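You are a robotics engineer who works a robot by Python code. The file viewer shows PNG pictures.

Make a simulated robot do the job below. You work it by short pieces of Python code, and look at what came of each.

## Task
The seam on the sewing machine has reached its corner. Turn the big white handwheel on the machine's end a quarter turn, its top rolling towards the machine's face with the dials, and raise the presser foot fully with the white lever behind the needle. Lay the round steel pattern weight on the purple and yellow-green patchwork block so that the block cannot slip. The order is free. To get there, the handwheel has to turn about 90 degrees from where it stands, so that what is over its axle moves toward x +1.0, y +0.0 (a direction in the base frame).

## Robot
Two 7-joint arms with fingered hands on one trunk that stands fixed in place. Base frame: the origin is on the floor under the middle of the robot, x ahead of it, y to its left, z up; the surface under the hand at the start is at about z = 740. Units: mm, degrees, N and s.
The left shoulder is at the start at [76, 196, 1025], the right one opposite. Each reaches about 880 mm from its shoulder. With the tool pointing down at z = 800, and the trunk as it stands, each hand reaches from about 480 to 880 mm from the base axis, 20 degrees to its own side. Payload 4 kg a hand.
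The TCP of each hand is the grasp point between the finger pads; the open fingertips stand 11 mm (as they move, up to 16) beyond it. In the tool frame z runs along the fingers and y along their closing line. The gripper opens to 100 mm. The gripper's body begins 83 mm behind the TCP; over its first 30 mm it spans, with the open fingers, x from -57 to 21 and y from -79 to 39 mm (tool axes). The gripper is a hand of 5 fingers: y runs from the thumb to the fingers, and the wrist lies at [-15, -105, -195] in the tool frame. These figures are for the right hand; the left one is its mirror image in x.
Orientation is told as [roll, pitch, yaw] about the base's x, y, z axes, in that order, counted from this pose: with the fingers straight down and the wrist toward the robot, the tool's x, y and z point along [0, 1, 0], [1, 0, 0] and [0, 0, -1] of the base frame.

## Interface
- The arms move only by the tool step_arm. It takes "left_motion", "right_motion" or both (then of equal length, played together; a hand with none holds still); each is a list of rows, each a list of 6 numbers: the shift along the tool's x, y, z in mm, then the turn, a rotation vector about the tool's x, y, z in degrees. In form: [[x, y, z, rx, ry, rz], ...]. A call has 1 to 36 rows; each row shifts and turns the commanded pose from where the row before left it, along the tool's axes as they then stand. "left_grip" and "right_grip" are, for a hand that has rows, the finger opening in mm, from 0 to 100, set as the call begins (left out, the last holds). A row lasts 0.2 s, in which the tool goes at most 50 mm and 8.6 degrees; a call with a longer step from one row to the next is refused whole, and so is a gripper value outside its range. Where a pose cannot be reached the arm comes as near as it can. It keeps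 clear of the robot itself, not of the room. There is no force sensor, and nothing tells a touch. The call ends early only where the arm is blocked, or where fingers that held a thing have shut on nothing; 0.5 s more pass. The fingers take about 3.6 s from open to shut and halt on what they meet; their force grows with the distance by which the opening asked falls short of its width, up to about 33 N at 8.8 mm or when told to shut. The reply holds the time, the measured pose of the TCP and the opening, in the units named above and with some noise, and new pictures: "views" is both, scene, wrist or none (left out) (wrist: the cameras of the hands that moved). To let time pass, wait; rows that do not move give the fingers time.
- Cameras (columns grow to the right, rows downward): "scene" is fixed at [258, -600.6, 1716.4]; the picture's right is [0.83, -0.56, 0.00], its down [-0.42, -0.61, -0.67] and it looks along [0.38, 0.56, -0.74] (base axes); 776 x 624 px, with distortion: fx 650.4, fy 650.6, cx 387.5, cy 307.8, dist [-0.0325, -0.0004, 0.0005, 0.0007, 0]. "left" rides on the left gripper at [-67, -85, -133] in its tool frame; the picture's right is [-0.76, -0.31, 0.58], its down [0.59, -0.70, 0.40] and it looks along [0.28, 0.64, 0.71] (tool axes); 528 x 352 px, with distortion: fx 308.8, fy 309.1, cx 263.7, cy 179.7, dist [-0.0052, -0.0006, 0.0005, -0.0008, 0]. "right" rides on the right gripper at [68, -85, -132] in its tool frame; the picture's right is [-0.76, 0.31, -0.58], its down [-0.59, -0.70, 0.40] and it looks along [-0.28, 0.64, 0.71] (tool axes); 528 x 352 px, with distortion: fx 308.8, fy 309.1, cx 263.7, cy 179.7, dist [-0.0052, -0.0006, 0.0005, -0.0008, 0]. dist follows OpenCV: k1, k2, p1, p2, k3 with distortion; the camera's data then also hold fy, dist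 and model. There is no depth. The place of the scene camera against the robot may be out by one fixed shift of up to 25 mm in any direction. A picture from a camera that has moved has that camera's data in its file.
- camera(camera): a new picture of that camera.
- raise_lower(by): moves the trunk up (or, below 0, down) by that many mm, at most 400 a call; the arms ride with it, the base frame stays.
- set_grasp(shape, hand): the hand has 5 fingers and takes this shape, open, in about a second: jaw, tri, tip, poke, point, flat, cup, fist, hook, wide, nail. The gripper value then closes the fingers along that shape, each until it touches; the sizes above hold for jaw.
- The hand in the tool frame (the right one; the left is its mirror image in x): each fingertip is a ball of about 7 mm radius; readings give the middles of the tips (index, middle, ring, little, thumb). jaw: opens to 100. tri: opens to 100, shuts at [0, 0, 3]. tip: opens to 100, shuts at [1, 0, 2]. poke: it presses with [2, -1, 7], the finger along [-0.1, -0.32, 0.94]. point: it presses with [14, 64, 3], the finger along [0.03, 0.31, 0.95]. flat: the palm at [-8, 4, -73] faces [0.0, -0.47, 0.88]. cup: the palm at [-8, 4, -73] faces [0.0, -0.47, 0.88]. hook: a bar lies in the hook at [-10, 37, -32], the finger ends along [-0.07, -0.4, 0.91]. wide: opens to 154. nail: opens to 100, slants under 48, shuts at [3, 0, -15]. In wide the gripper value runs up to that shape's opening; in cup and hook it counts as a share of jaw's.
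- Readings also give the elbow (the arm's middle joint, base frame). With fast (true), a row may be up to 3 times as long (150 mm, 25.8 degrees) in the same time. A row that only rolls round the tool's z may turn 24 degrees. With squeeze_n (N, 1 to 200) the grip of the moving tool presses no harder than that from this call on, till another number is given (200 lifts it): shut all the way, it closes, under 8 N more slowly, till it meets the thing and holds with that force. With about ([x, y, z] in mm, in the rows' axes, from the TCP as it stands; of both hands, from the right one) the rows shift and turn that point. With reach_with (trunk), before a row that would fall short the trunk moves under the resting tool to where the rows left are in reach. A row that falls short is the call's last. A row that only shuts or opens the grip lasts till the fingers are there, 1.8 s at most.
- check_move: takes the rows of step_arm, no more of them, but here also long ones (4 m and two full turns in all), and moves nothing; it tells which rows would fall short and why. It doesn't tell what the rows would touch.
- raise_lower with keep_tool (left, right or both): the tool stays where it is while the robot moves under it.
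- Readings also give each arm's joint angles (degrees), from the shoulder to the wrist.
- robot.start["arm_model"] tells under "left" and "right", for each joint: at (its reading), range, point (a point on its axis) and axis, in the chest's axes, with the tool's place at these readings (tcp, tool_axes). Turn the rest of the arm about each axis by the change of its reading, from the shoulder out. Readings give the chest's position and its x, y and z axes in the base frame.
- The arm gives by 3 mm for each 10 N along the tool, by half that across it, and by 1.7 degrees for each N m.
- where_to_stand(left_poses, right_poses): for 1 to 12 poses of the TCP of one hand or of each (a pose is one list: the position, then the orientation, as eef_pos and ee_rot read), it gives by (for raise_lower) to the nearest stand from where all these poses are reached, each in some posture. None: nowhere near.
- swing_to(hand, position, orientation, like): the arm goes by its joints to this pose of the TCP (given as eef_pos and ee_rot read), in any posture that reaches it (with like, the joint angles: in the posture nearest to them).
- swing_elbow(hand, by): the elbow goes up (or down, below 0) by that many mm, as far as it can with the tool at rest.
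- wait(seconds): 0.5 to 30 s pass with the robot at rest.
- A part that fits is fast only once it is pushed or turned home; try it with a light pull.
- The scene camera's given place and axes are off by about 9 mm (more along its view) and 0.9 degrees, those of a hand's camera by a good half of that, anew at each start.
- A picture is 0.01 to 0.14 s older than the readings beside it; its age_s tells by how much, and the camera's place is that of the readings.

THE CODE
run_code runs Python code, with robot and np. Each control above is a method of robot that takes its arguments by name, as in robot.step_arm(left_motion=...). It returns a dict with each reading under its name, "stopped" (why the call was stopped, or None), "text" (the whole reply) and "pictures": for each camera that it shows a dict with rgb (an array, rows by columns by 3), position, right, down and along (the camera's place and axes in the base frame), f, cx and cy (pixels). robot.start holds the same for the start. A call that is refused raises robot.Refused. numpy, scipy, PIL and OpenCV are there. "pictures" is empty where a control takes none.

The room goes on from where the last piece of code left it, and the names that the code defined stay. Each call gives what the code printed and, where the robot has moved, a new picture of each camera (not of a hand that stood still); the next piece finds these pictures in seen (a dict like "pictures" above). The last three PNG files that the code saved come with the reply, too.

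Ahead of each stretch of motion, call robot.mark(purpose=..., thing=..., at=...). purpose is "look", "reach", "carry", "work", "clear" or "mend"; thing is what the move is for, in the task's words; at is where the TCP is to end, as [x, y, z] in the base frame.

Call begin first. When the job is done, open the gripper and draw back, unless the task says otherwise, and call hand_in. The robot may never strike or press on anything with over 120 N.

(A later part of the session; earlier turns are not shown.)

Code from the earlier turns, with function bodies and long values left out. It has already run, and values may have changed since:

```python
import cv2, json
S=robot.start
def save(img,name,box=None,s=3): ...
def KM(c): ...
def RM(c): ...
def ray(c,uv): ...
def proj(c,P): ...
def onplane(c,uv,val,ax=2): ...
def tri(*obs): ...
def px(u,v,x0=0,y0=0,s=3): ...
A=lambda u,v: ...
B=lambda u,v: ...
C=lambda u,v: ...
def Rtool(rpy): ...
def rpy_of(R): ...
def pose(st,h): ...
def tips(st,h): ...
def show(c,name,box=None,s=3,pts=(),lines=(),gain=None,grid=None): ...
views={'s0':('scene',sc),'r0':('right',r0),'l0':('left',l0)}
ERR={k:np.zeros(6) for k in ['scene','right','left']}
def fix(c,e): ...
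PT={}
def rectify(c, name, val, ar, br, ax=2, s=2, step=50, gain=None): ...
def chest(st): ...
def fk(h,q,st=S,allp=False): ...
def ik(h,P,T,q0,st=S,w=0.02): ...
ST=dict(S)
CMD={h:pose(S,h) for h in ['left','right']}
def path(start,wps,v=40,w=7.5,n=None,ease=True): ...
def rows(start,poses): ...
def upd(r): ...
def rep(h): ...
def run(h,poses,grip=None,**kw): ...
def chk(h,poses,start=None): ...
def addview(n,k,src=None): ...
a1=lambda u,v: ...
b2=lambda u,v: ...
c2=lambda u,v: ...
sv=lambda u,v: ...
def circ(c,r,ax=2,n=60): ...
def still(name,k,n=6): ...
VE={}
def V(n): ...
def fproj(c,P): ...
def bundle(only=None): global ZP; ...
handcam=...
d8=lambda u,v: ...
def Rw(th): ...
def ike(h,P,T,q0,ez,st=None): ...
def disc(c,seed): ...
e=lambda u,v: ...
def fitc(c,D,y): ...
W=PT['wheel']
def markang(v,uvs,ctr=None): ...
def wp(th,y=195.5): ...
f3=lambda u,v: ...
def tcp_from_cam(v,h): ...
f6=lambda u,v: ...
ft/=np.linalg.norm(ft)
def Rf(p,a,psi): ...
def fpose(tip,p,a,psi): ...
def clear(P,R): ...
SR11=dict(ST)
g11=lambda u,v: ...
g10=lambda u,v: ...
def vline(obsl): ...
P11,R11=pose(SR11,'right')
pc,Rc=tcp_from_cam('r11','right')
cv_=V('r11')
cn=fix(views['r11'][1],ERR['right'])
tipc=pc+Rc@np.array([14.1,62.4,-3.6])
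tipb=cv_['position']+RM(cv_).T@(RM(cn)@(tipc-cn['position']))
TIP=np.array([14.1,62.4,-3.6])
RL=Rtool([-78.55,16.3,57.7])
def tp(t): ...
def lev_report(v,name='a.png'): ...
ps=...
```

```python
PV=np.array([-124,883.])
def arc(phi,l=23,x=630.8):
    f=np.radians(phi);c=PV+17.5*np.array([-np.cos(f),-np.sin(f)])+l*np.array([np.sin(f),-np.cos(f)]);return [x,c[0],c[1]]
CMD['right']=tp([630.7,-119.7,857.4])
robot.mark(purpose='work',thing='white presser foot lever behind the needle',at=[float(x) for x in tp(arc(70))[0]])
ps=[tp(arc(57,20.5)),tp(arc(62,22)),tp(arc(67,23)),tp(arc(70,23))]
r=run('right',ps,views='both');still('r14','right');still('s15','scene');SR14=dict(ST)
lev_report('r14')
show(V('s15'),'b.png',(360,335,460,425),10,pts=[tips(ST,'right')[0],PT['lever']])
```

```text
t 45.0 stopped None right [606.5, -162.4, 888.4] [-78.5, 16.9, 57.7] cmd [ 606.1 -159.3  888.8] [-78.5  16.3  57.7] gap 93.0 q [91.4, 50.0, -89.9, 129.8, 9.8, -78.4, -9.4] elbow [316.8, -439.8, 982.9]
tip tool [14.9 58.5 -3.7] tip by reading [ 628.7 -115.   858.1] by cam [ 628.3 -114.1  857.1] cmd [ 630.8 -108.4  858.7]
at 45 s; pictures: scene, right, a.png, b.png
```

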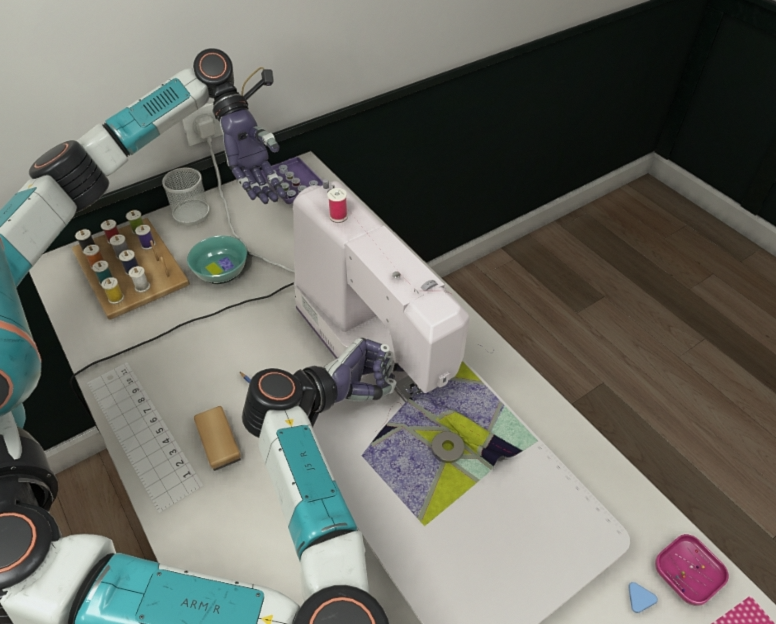

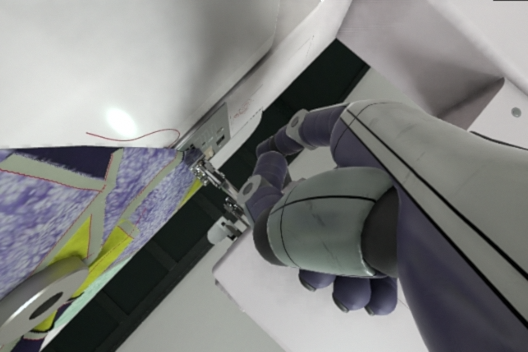

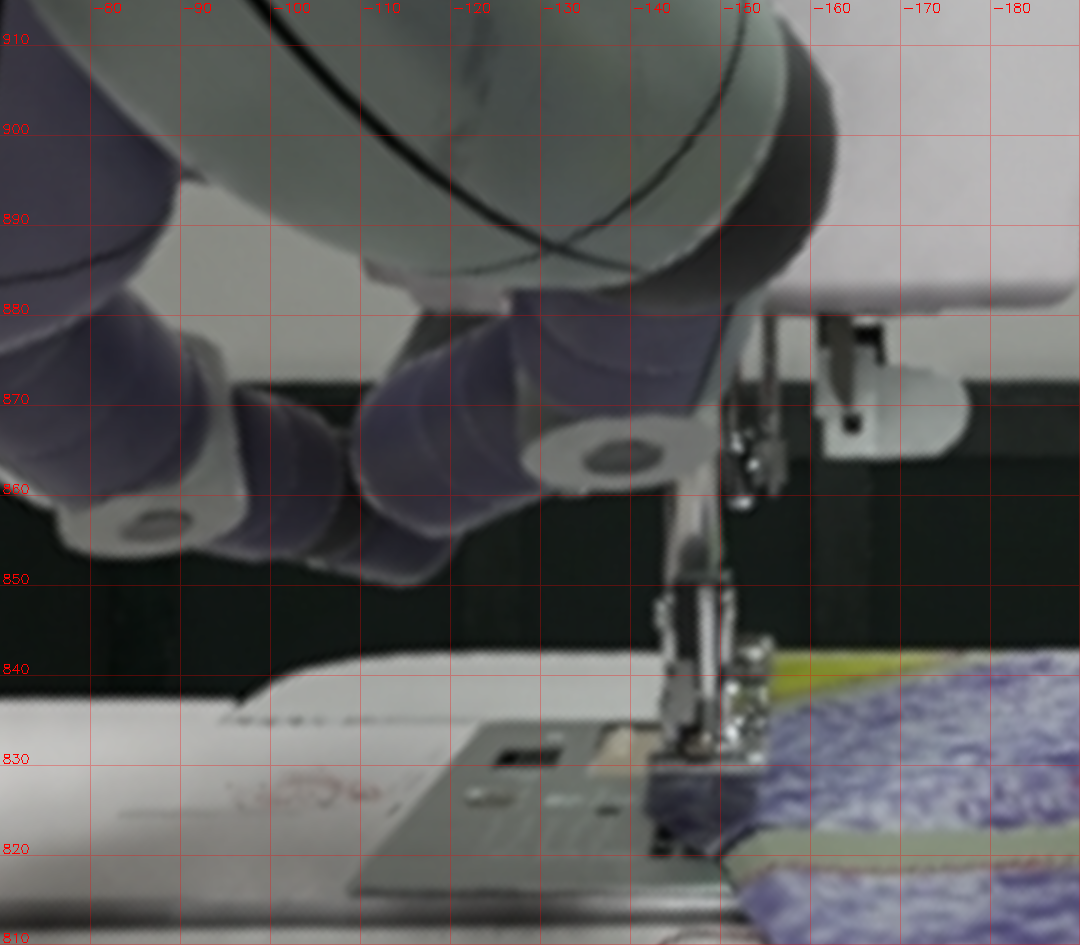

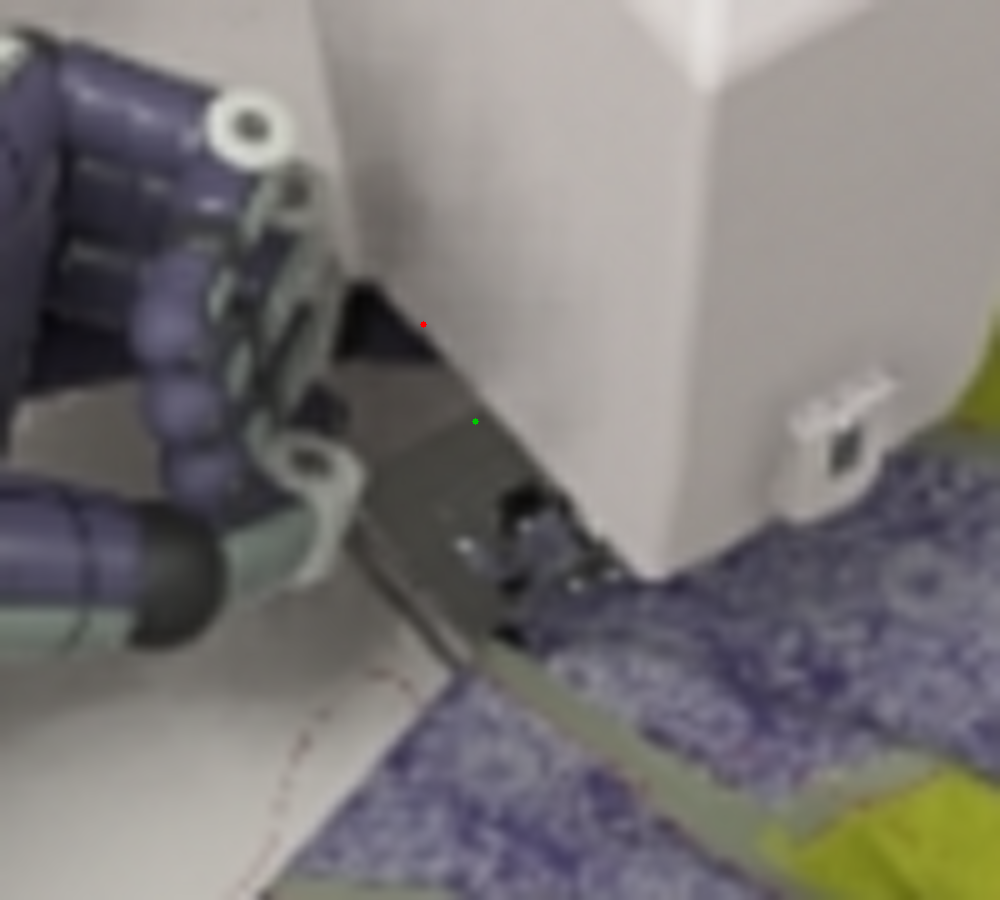

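```python
HS=[(TIP,7.5),(TIP-22*ft,9),(TIP-45*ft,11),(TIP-72*ft,13),((68,-85,-132),24),((-15,-105,-195),52),((-15,-60,-135),42),((-45,10,-46),10),((-10,20,-33),11),((-28,20,-36),11),((15,-30,-60),16),((17,30,-25),9),((14,6,-26),11),((-45,30,-80),15)]
fin=fpose([550,-165,930],32,2,5)
psF=path(CMD['right'],[tp([628,-118,856]),tp([612,-120,858])],v=9,ease=False)
psF+=path(psF[-1],[tp([592,-125,868]),fin],v=22)
q=ST['right_joint angles']
for P,R in psF:
    q,e_,a=ik('right',P,R,q,ST)
    print(P+R@TIP,{k:round(v[0]) for k,v in clear(P,R).items()},q.round(),round(e_,1))
c=handcam('right',*fin);print(c['position'],proj(c,[[627,-103,858],[627,-120,879],[630,-147,830]]))
chk('right',psF);
```

```text
[ 628.6 -117.4  856.1] {'head': 10, 'head2': 15, 'arm': 23, 'ext': 23, 'weight': 81, 'ridge': 85, 'bed': 46} [ 91.  51. -90. 131.   9. -78.  -9.] 0.0
[ 622.8 -119.4  856.2] {'head': 16, 'head2': 21, 'arm': 29, 'ext': 23, 'weight': 80, 'ridge': 87, 'bed': 47} [ 91.  52. -90. 132.   9. -78.  -9.] 0.0
[ 612. -120.  858.] {'head': 21, 'head2': 31, 'arm': 36, 'ext': 26, 'weight': 82, 'ridge': 94, 'bed': 50} [ 91.  53. -90. 134.   9. -80.  -9.] 0.0
[ 601.8 -121.7  861.9] {'head': 20, 'head2': 41, 'arm': 44, 'ext': 30, 'weight': 85, 'ridge': 99, 'bed': 54} [ 91.  53. -90. 136.   9. -81.  -9.] 0.0
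[ 588.5 -125.8  870.8] {'head': 23, 'head2': 43, 'arm': 55, 'ext': 39, 'weight': 90, 'ridge': 103, 'bed': 65} [ 92.  56. -89. 139.  12. -80.  -9.] 0.0
[ 576.4 -131.   882.2] {'head': 31, 'head2': 45, 'arm': 63, 'ext': 51, 'weight': 96, 'ridge': 108, 'bed': 77} [ 95.  61. -87. 140.  20. -73. -12.] 0.0
[ 565.7 -139.2  895.8] {'head': 42, 'head2': 51, 'arm': 63, 'ext': 64, 'weight': 103, 'ridge': 113, 'bed': 95} [ 98.  67. -85. 140.  31. -65. -17.] 0.0
[ 556.7 -150.6  911.7] {'head': 51, 'head2': 62, 'arm': 67, 'ext': 80, 'weight': 109, 'ridge': 119, 'bed': 116} [101.  72. -83. 139.  43. -57. -25.] 0.0
[ 551.8 -160.4  924.3] {'head': 56, 'head2': 72, 'arm': 73, 'ext': 93, 'weight': 112, 'ridge': 125, 'bed': 132} [103.  75. -82. 136.  54. -52. -33.] 0.0
[ 550. -165.  930.] {'head': 58, 'head2': 76, 'arm': 77, 'ext': 98, 'weight': 115, 'ridge': 127, 'bed': 140} [104.  76. -81. 135.  59. -51. -37.] 0.0
[ 390.  -268.5  982.3] [[236.5 118.4]
 [244.2 139.3]
 [186.2 136.2]]
every row is in reach
right fingertips at the last pose, as now bent (base frame): [[549.0, -170.0, 931.0], [510.0, -230.0, 989.0], [512.0, -229.0, 1004.0], [514.0, -225.0, 1015.0], [524.0, -191.0, 946.0]]
at 45 s; pictures: scene
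```

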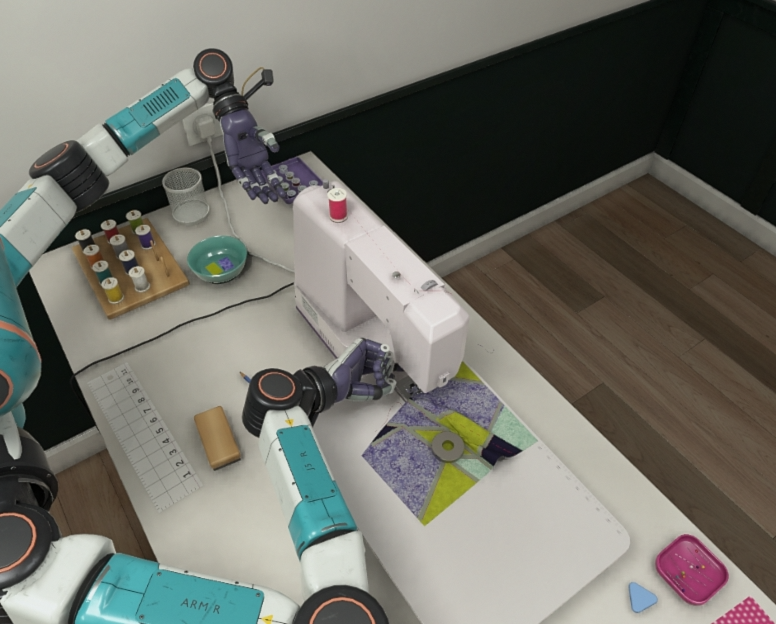

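```python
robot.mark(purpose='clear',thing='white presser foot lever behind the needle',at=[float(x) for x in fin[0]])
r=run('right',psF,views='both');still('r15','right');still('s16','scene');still('l7','left')
lev_report('r15')
rectify(V('s16'),'b.png',821,(450,780),(-380,-60),s=3)
show(V('l7'),'c.png',(280,205,405,320),8)
```

```text
t 47.4 stopped None right [547.9, -225.5, 954.8] [-62.6, 13.3, 78.7] cmd [ 548.5 -223.9  955.1] [-62.2  13.6  79. ] gap 0.2 q [102.8, 76.9, -80.3, 135.6, 58.1, -50.7, -36.5] elbow [182.8, -526.0, 1030.6]
tip tool [13.6 61.9 -2.7] tip by reading [ 550.7 -167.2  930. ] by cam [ 548.9 -166.5  929.3] cmd [ 550. -165.  930.]
at 47 s; pictures: scene, right, a.png, b.png, c.png
```

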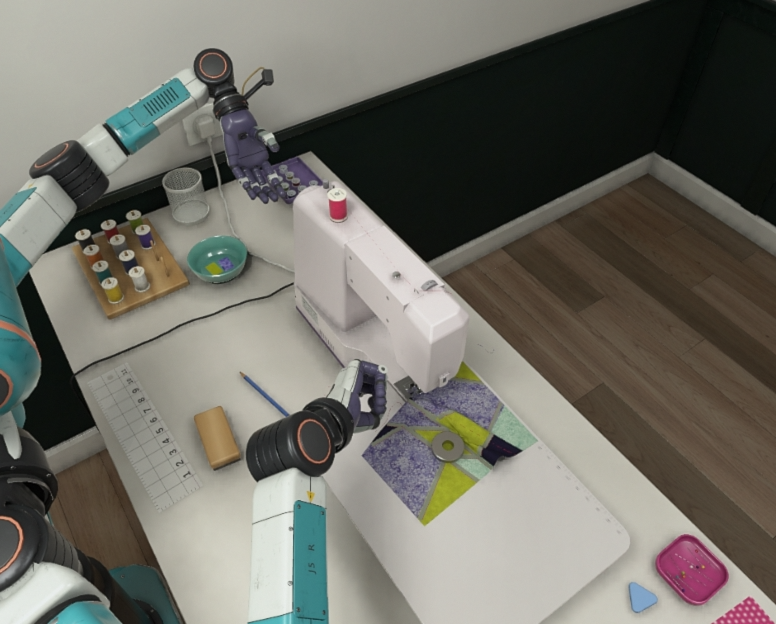

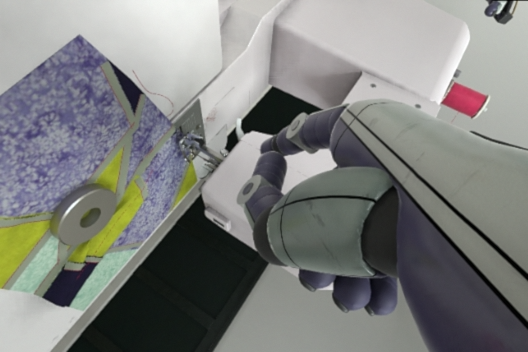

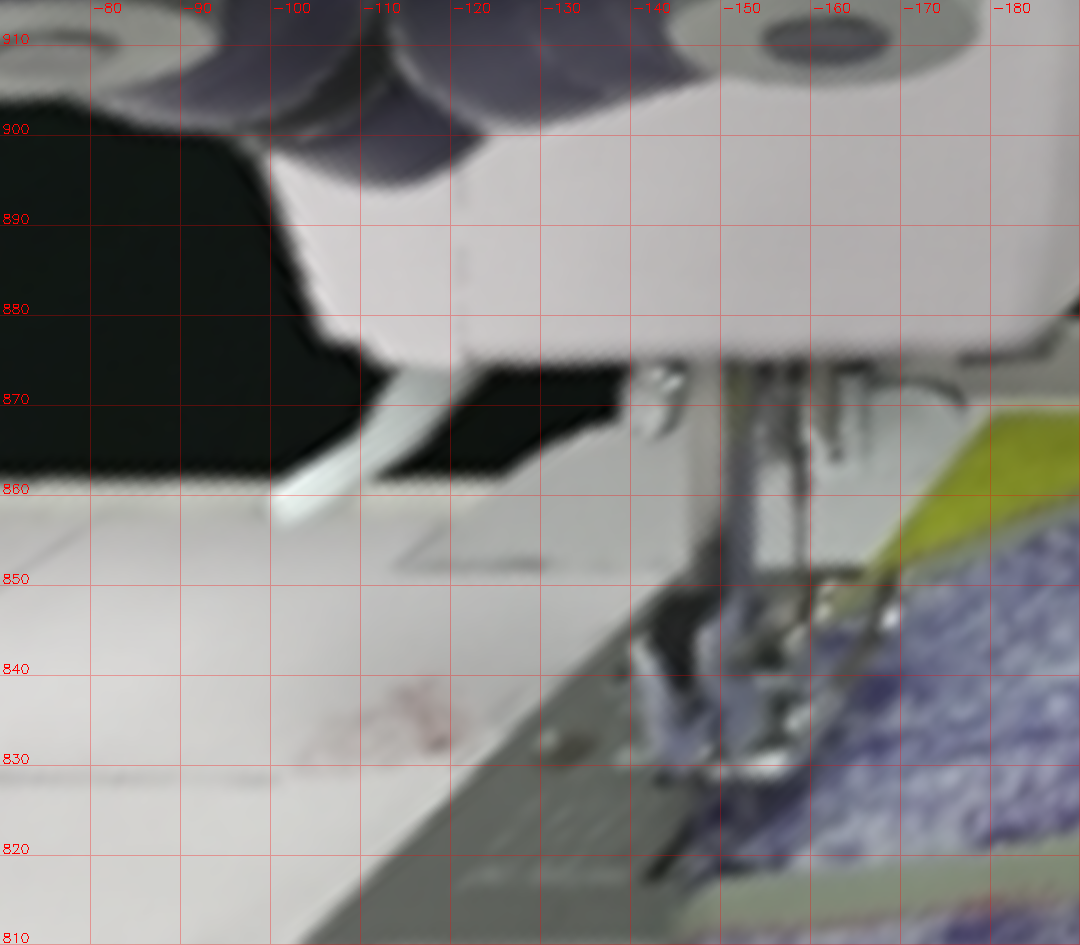

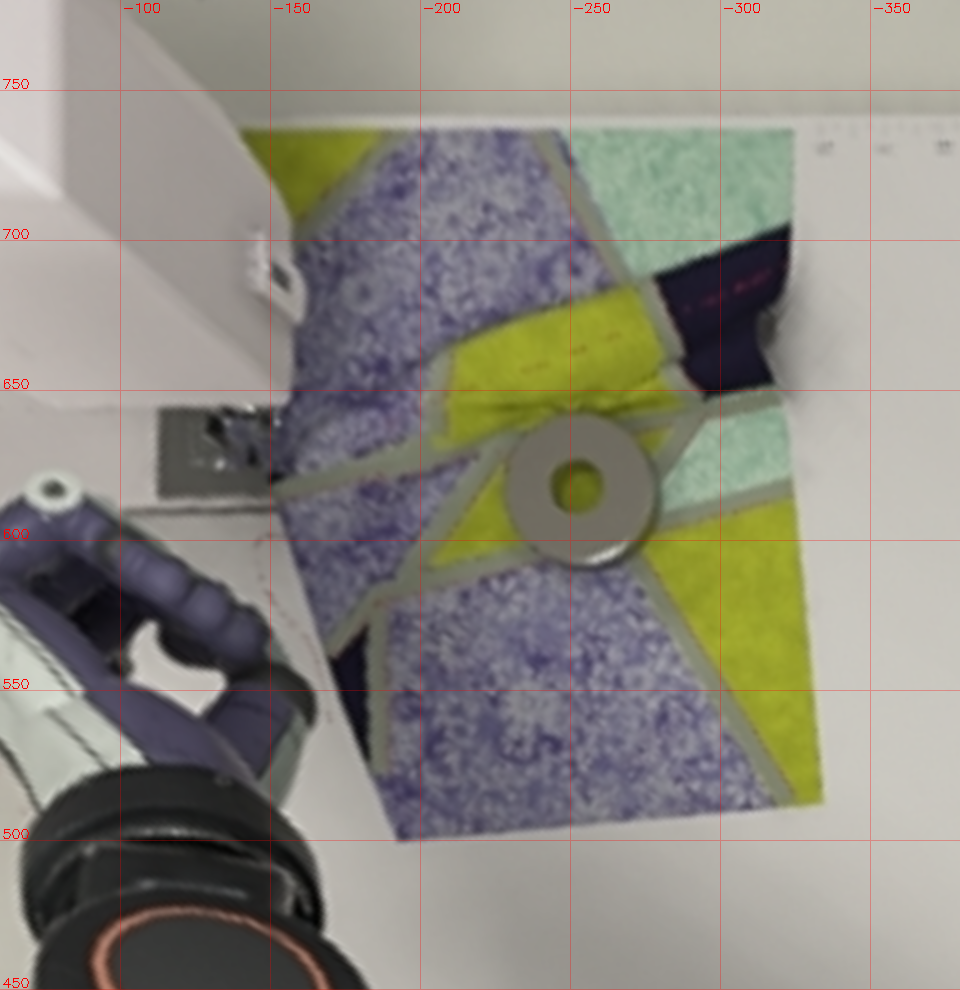

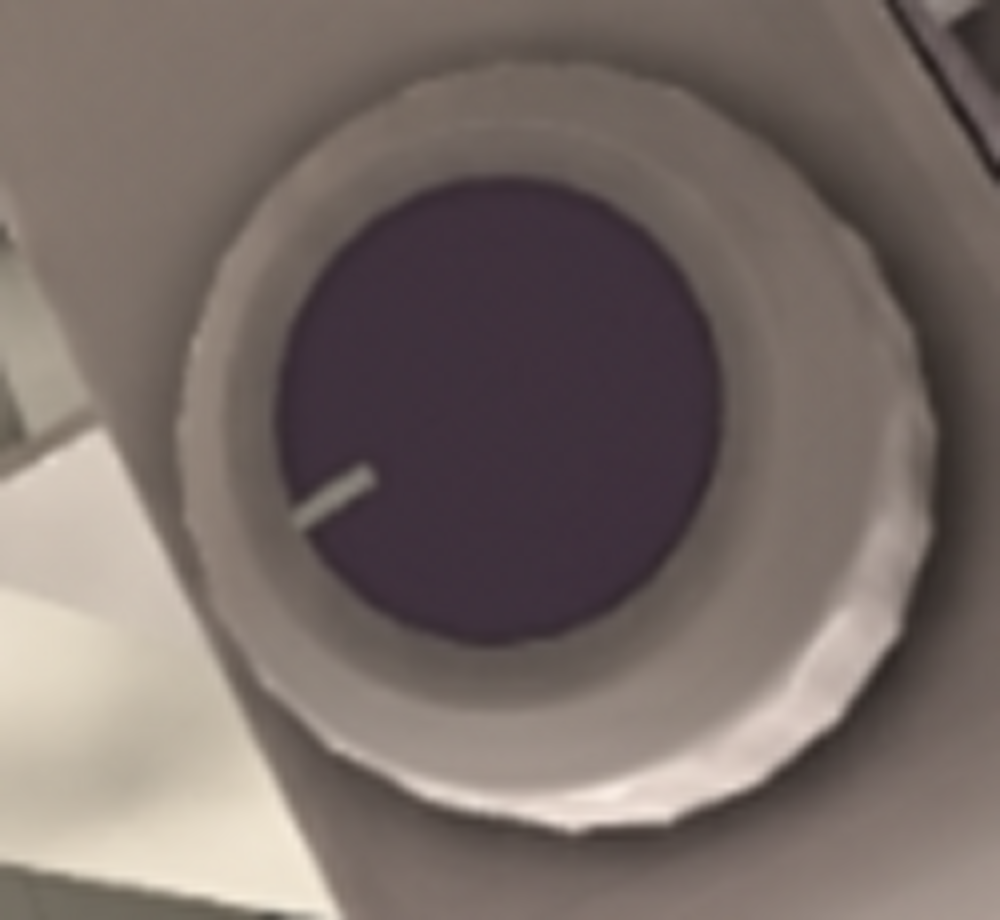

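```python
P,R=pose(ST,'right');print(P+np.array(S['right_fingertips'])@R.T)
r=robot.set_grasp(shape='jaw',hand='right');upd(r);rep('right')
still('r16','right');still('s17','scene');still('l8','left')
h8=lambda u,v:px(u,v,280,205,8)
D8=disc(V('l8'),h8(500,410));c8=fitc(V('l8'),D8,W[1])
c=V('l8');ang=np.arange(240,300,.25);g=c['rgb'][...,1].astype(np.float32)
val=[]
for a in np.radians(ang):
    uv=proj(c,[c8[0]+rr*np.array([np.sin(a),0,np.cos(a)]) for rr in (16.5,17.5,18.5,19.5)]).astype(np.float32)
    val.append(cv2.remap(g,uv[None,:,0],uv[None,:,1],cv2.INTER_CUBIC).mean())
print('mark',ang[int(np.argmax(val))])
rectify(V('r16'),'a.png',627.4,(810,915),(-190,-70),ax=0,s=9,step=10)
save(np.hstack([views['s2'][1]['rgb'],views['s17'][1]['rgb']]),'b.png',s=1)
```

```text
[[ 555.1 -173.1  936.9]
 [ 567.6 -171.1  949.9]
 [ 572.4 -168.3  966.2]
 [ 560.9 -164.5  989. ]
 [ 539.6 -281.6  966.7]]
t 48.3 stopped None right [547.7, -223.9, 954.6] [-62.5, 13.5, 78.7] cmd [ 548.5 -223.9  955.1] [-62.2  13.6  79. ] gap 99.2 q [102.8, 76.8, -80.3, 135.6, 57.9, -50.8, -36.3] elbow [186.1, -523.6, 1034.4]
mark 272.0
at 48 s; pictures: scene, right, a.png, b.png
```

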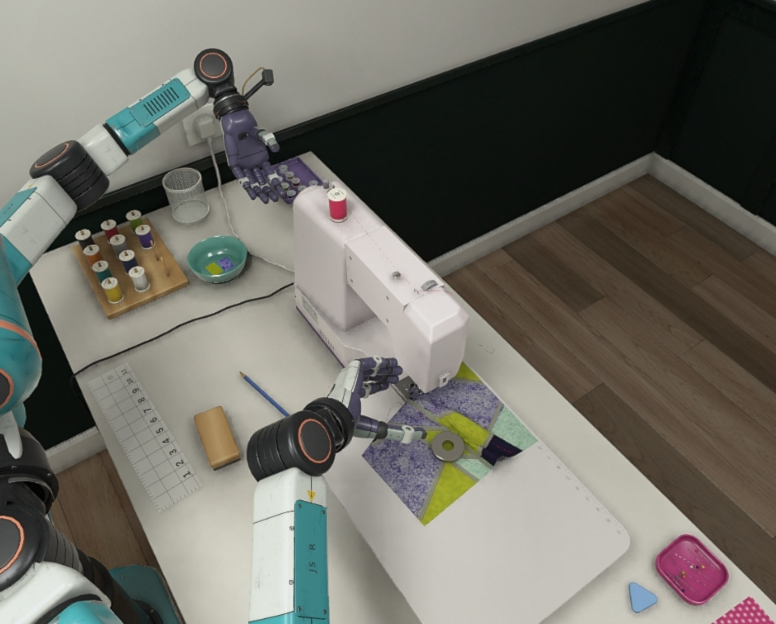

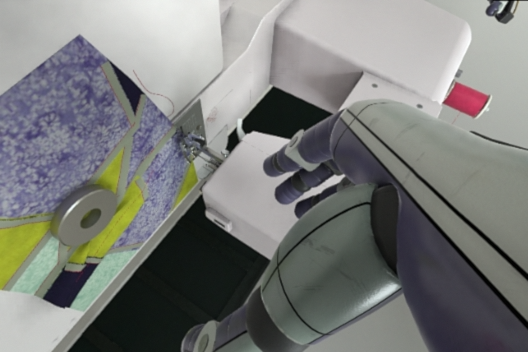

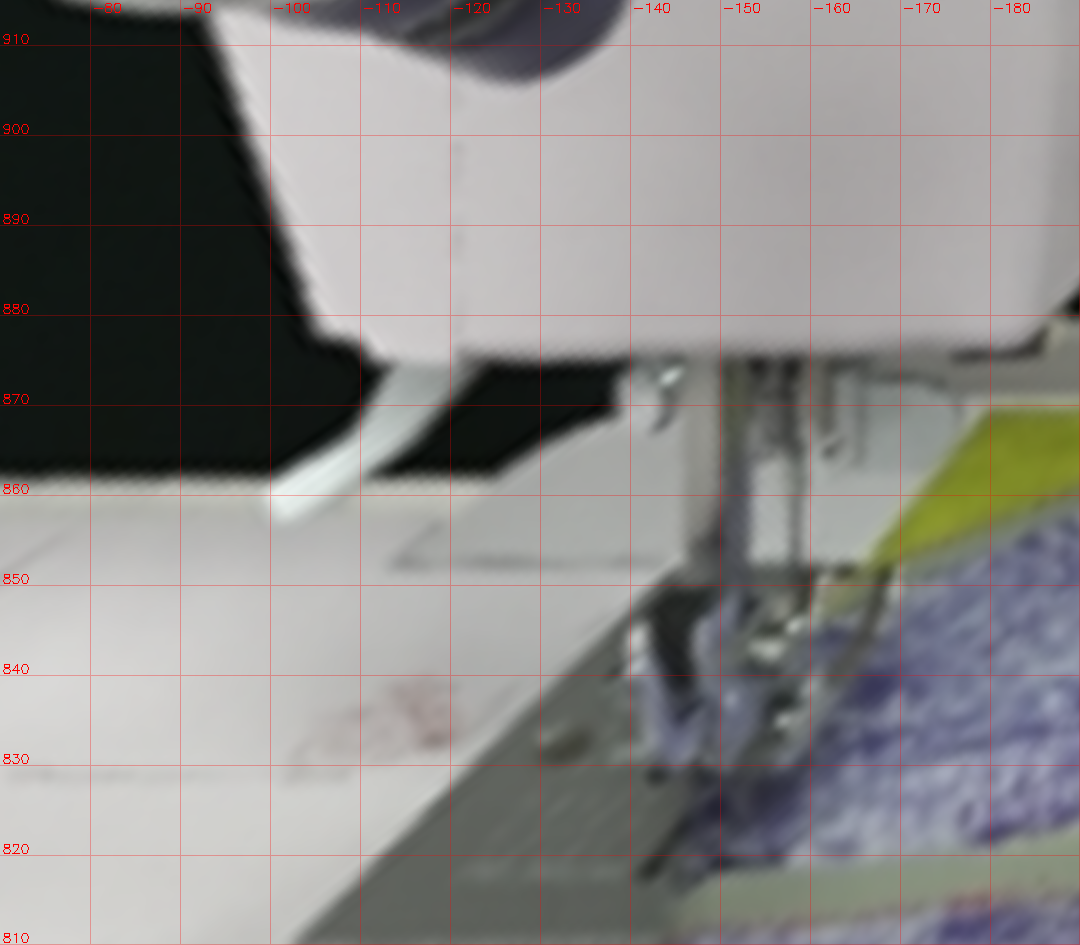

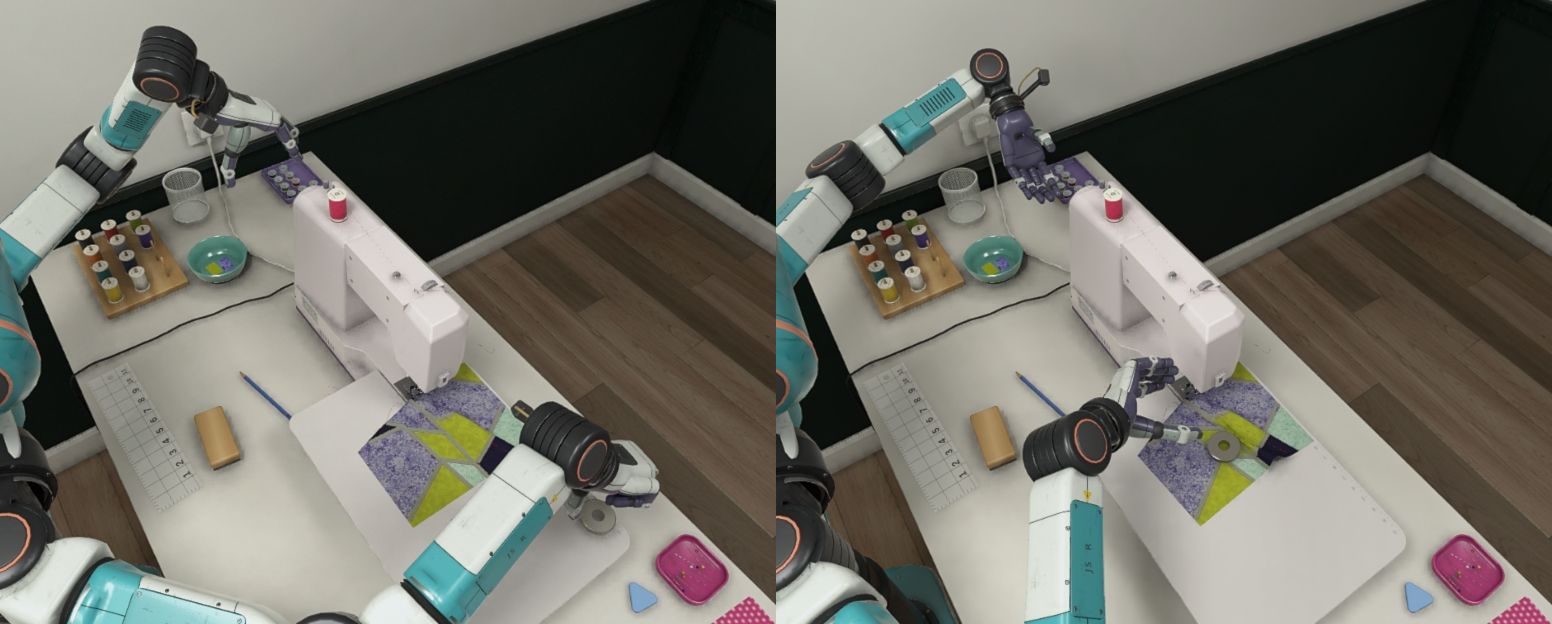

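Request:
hand_in()

```text
Handed in.
```

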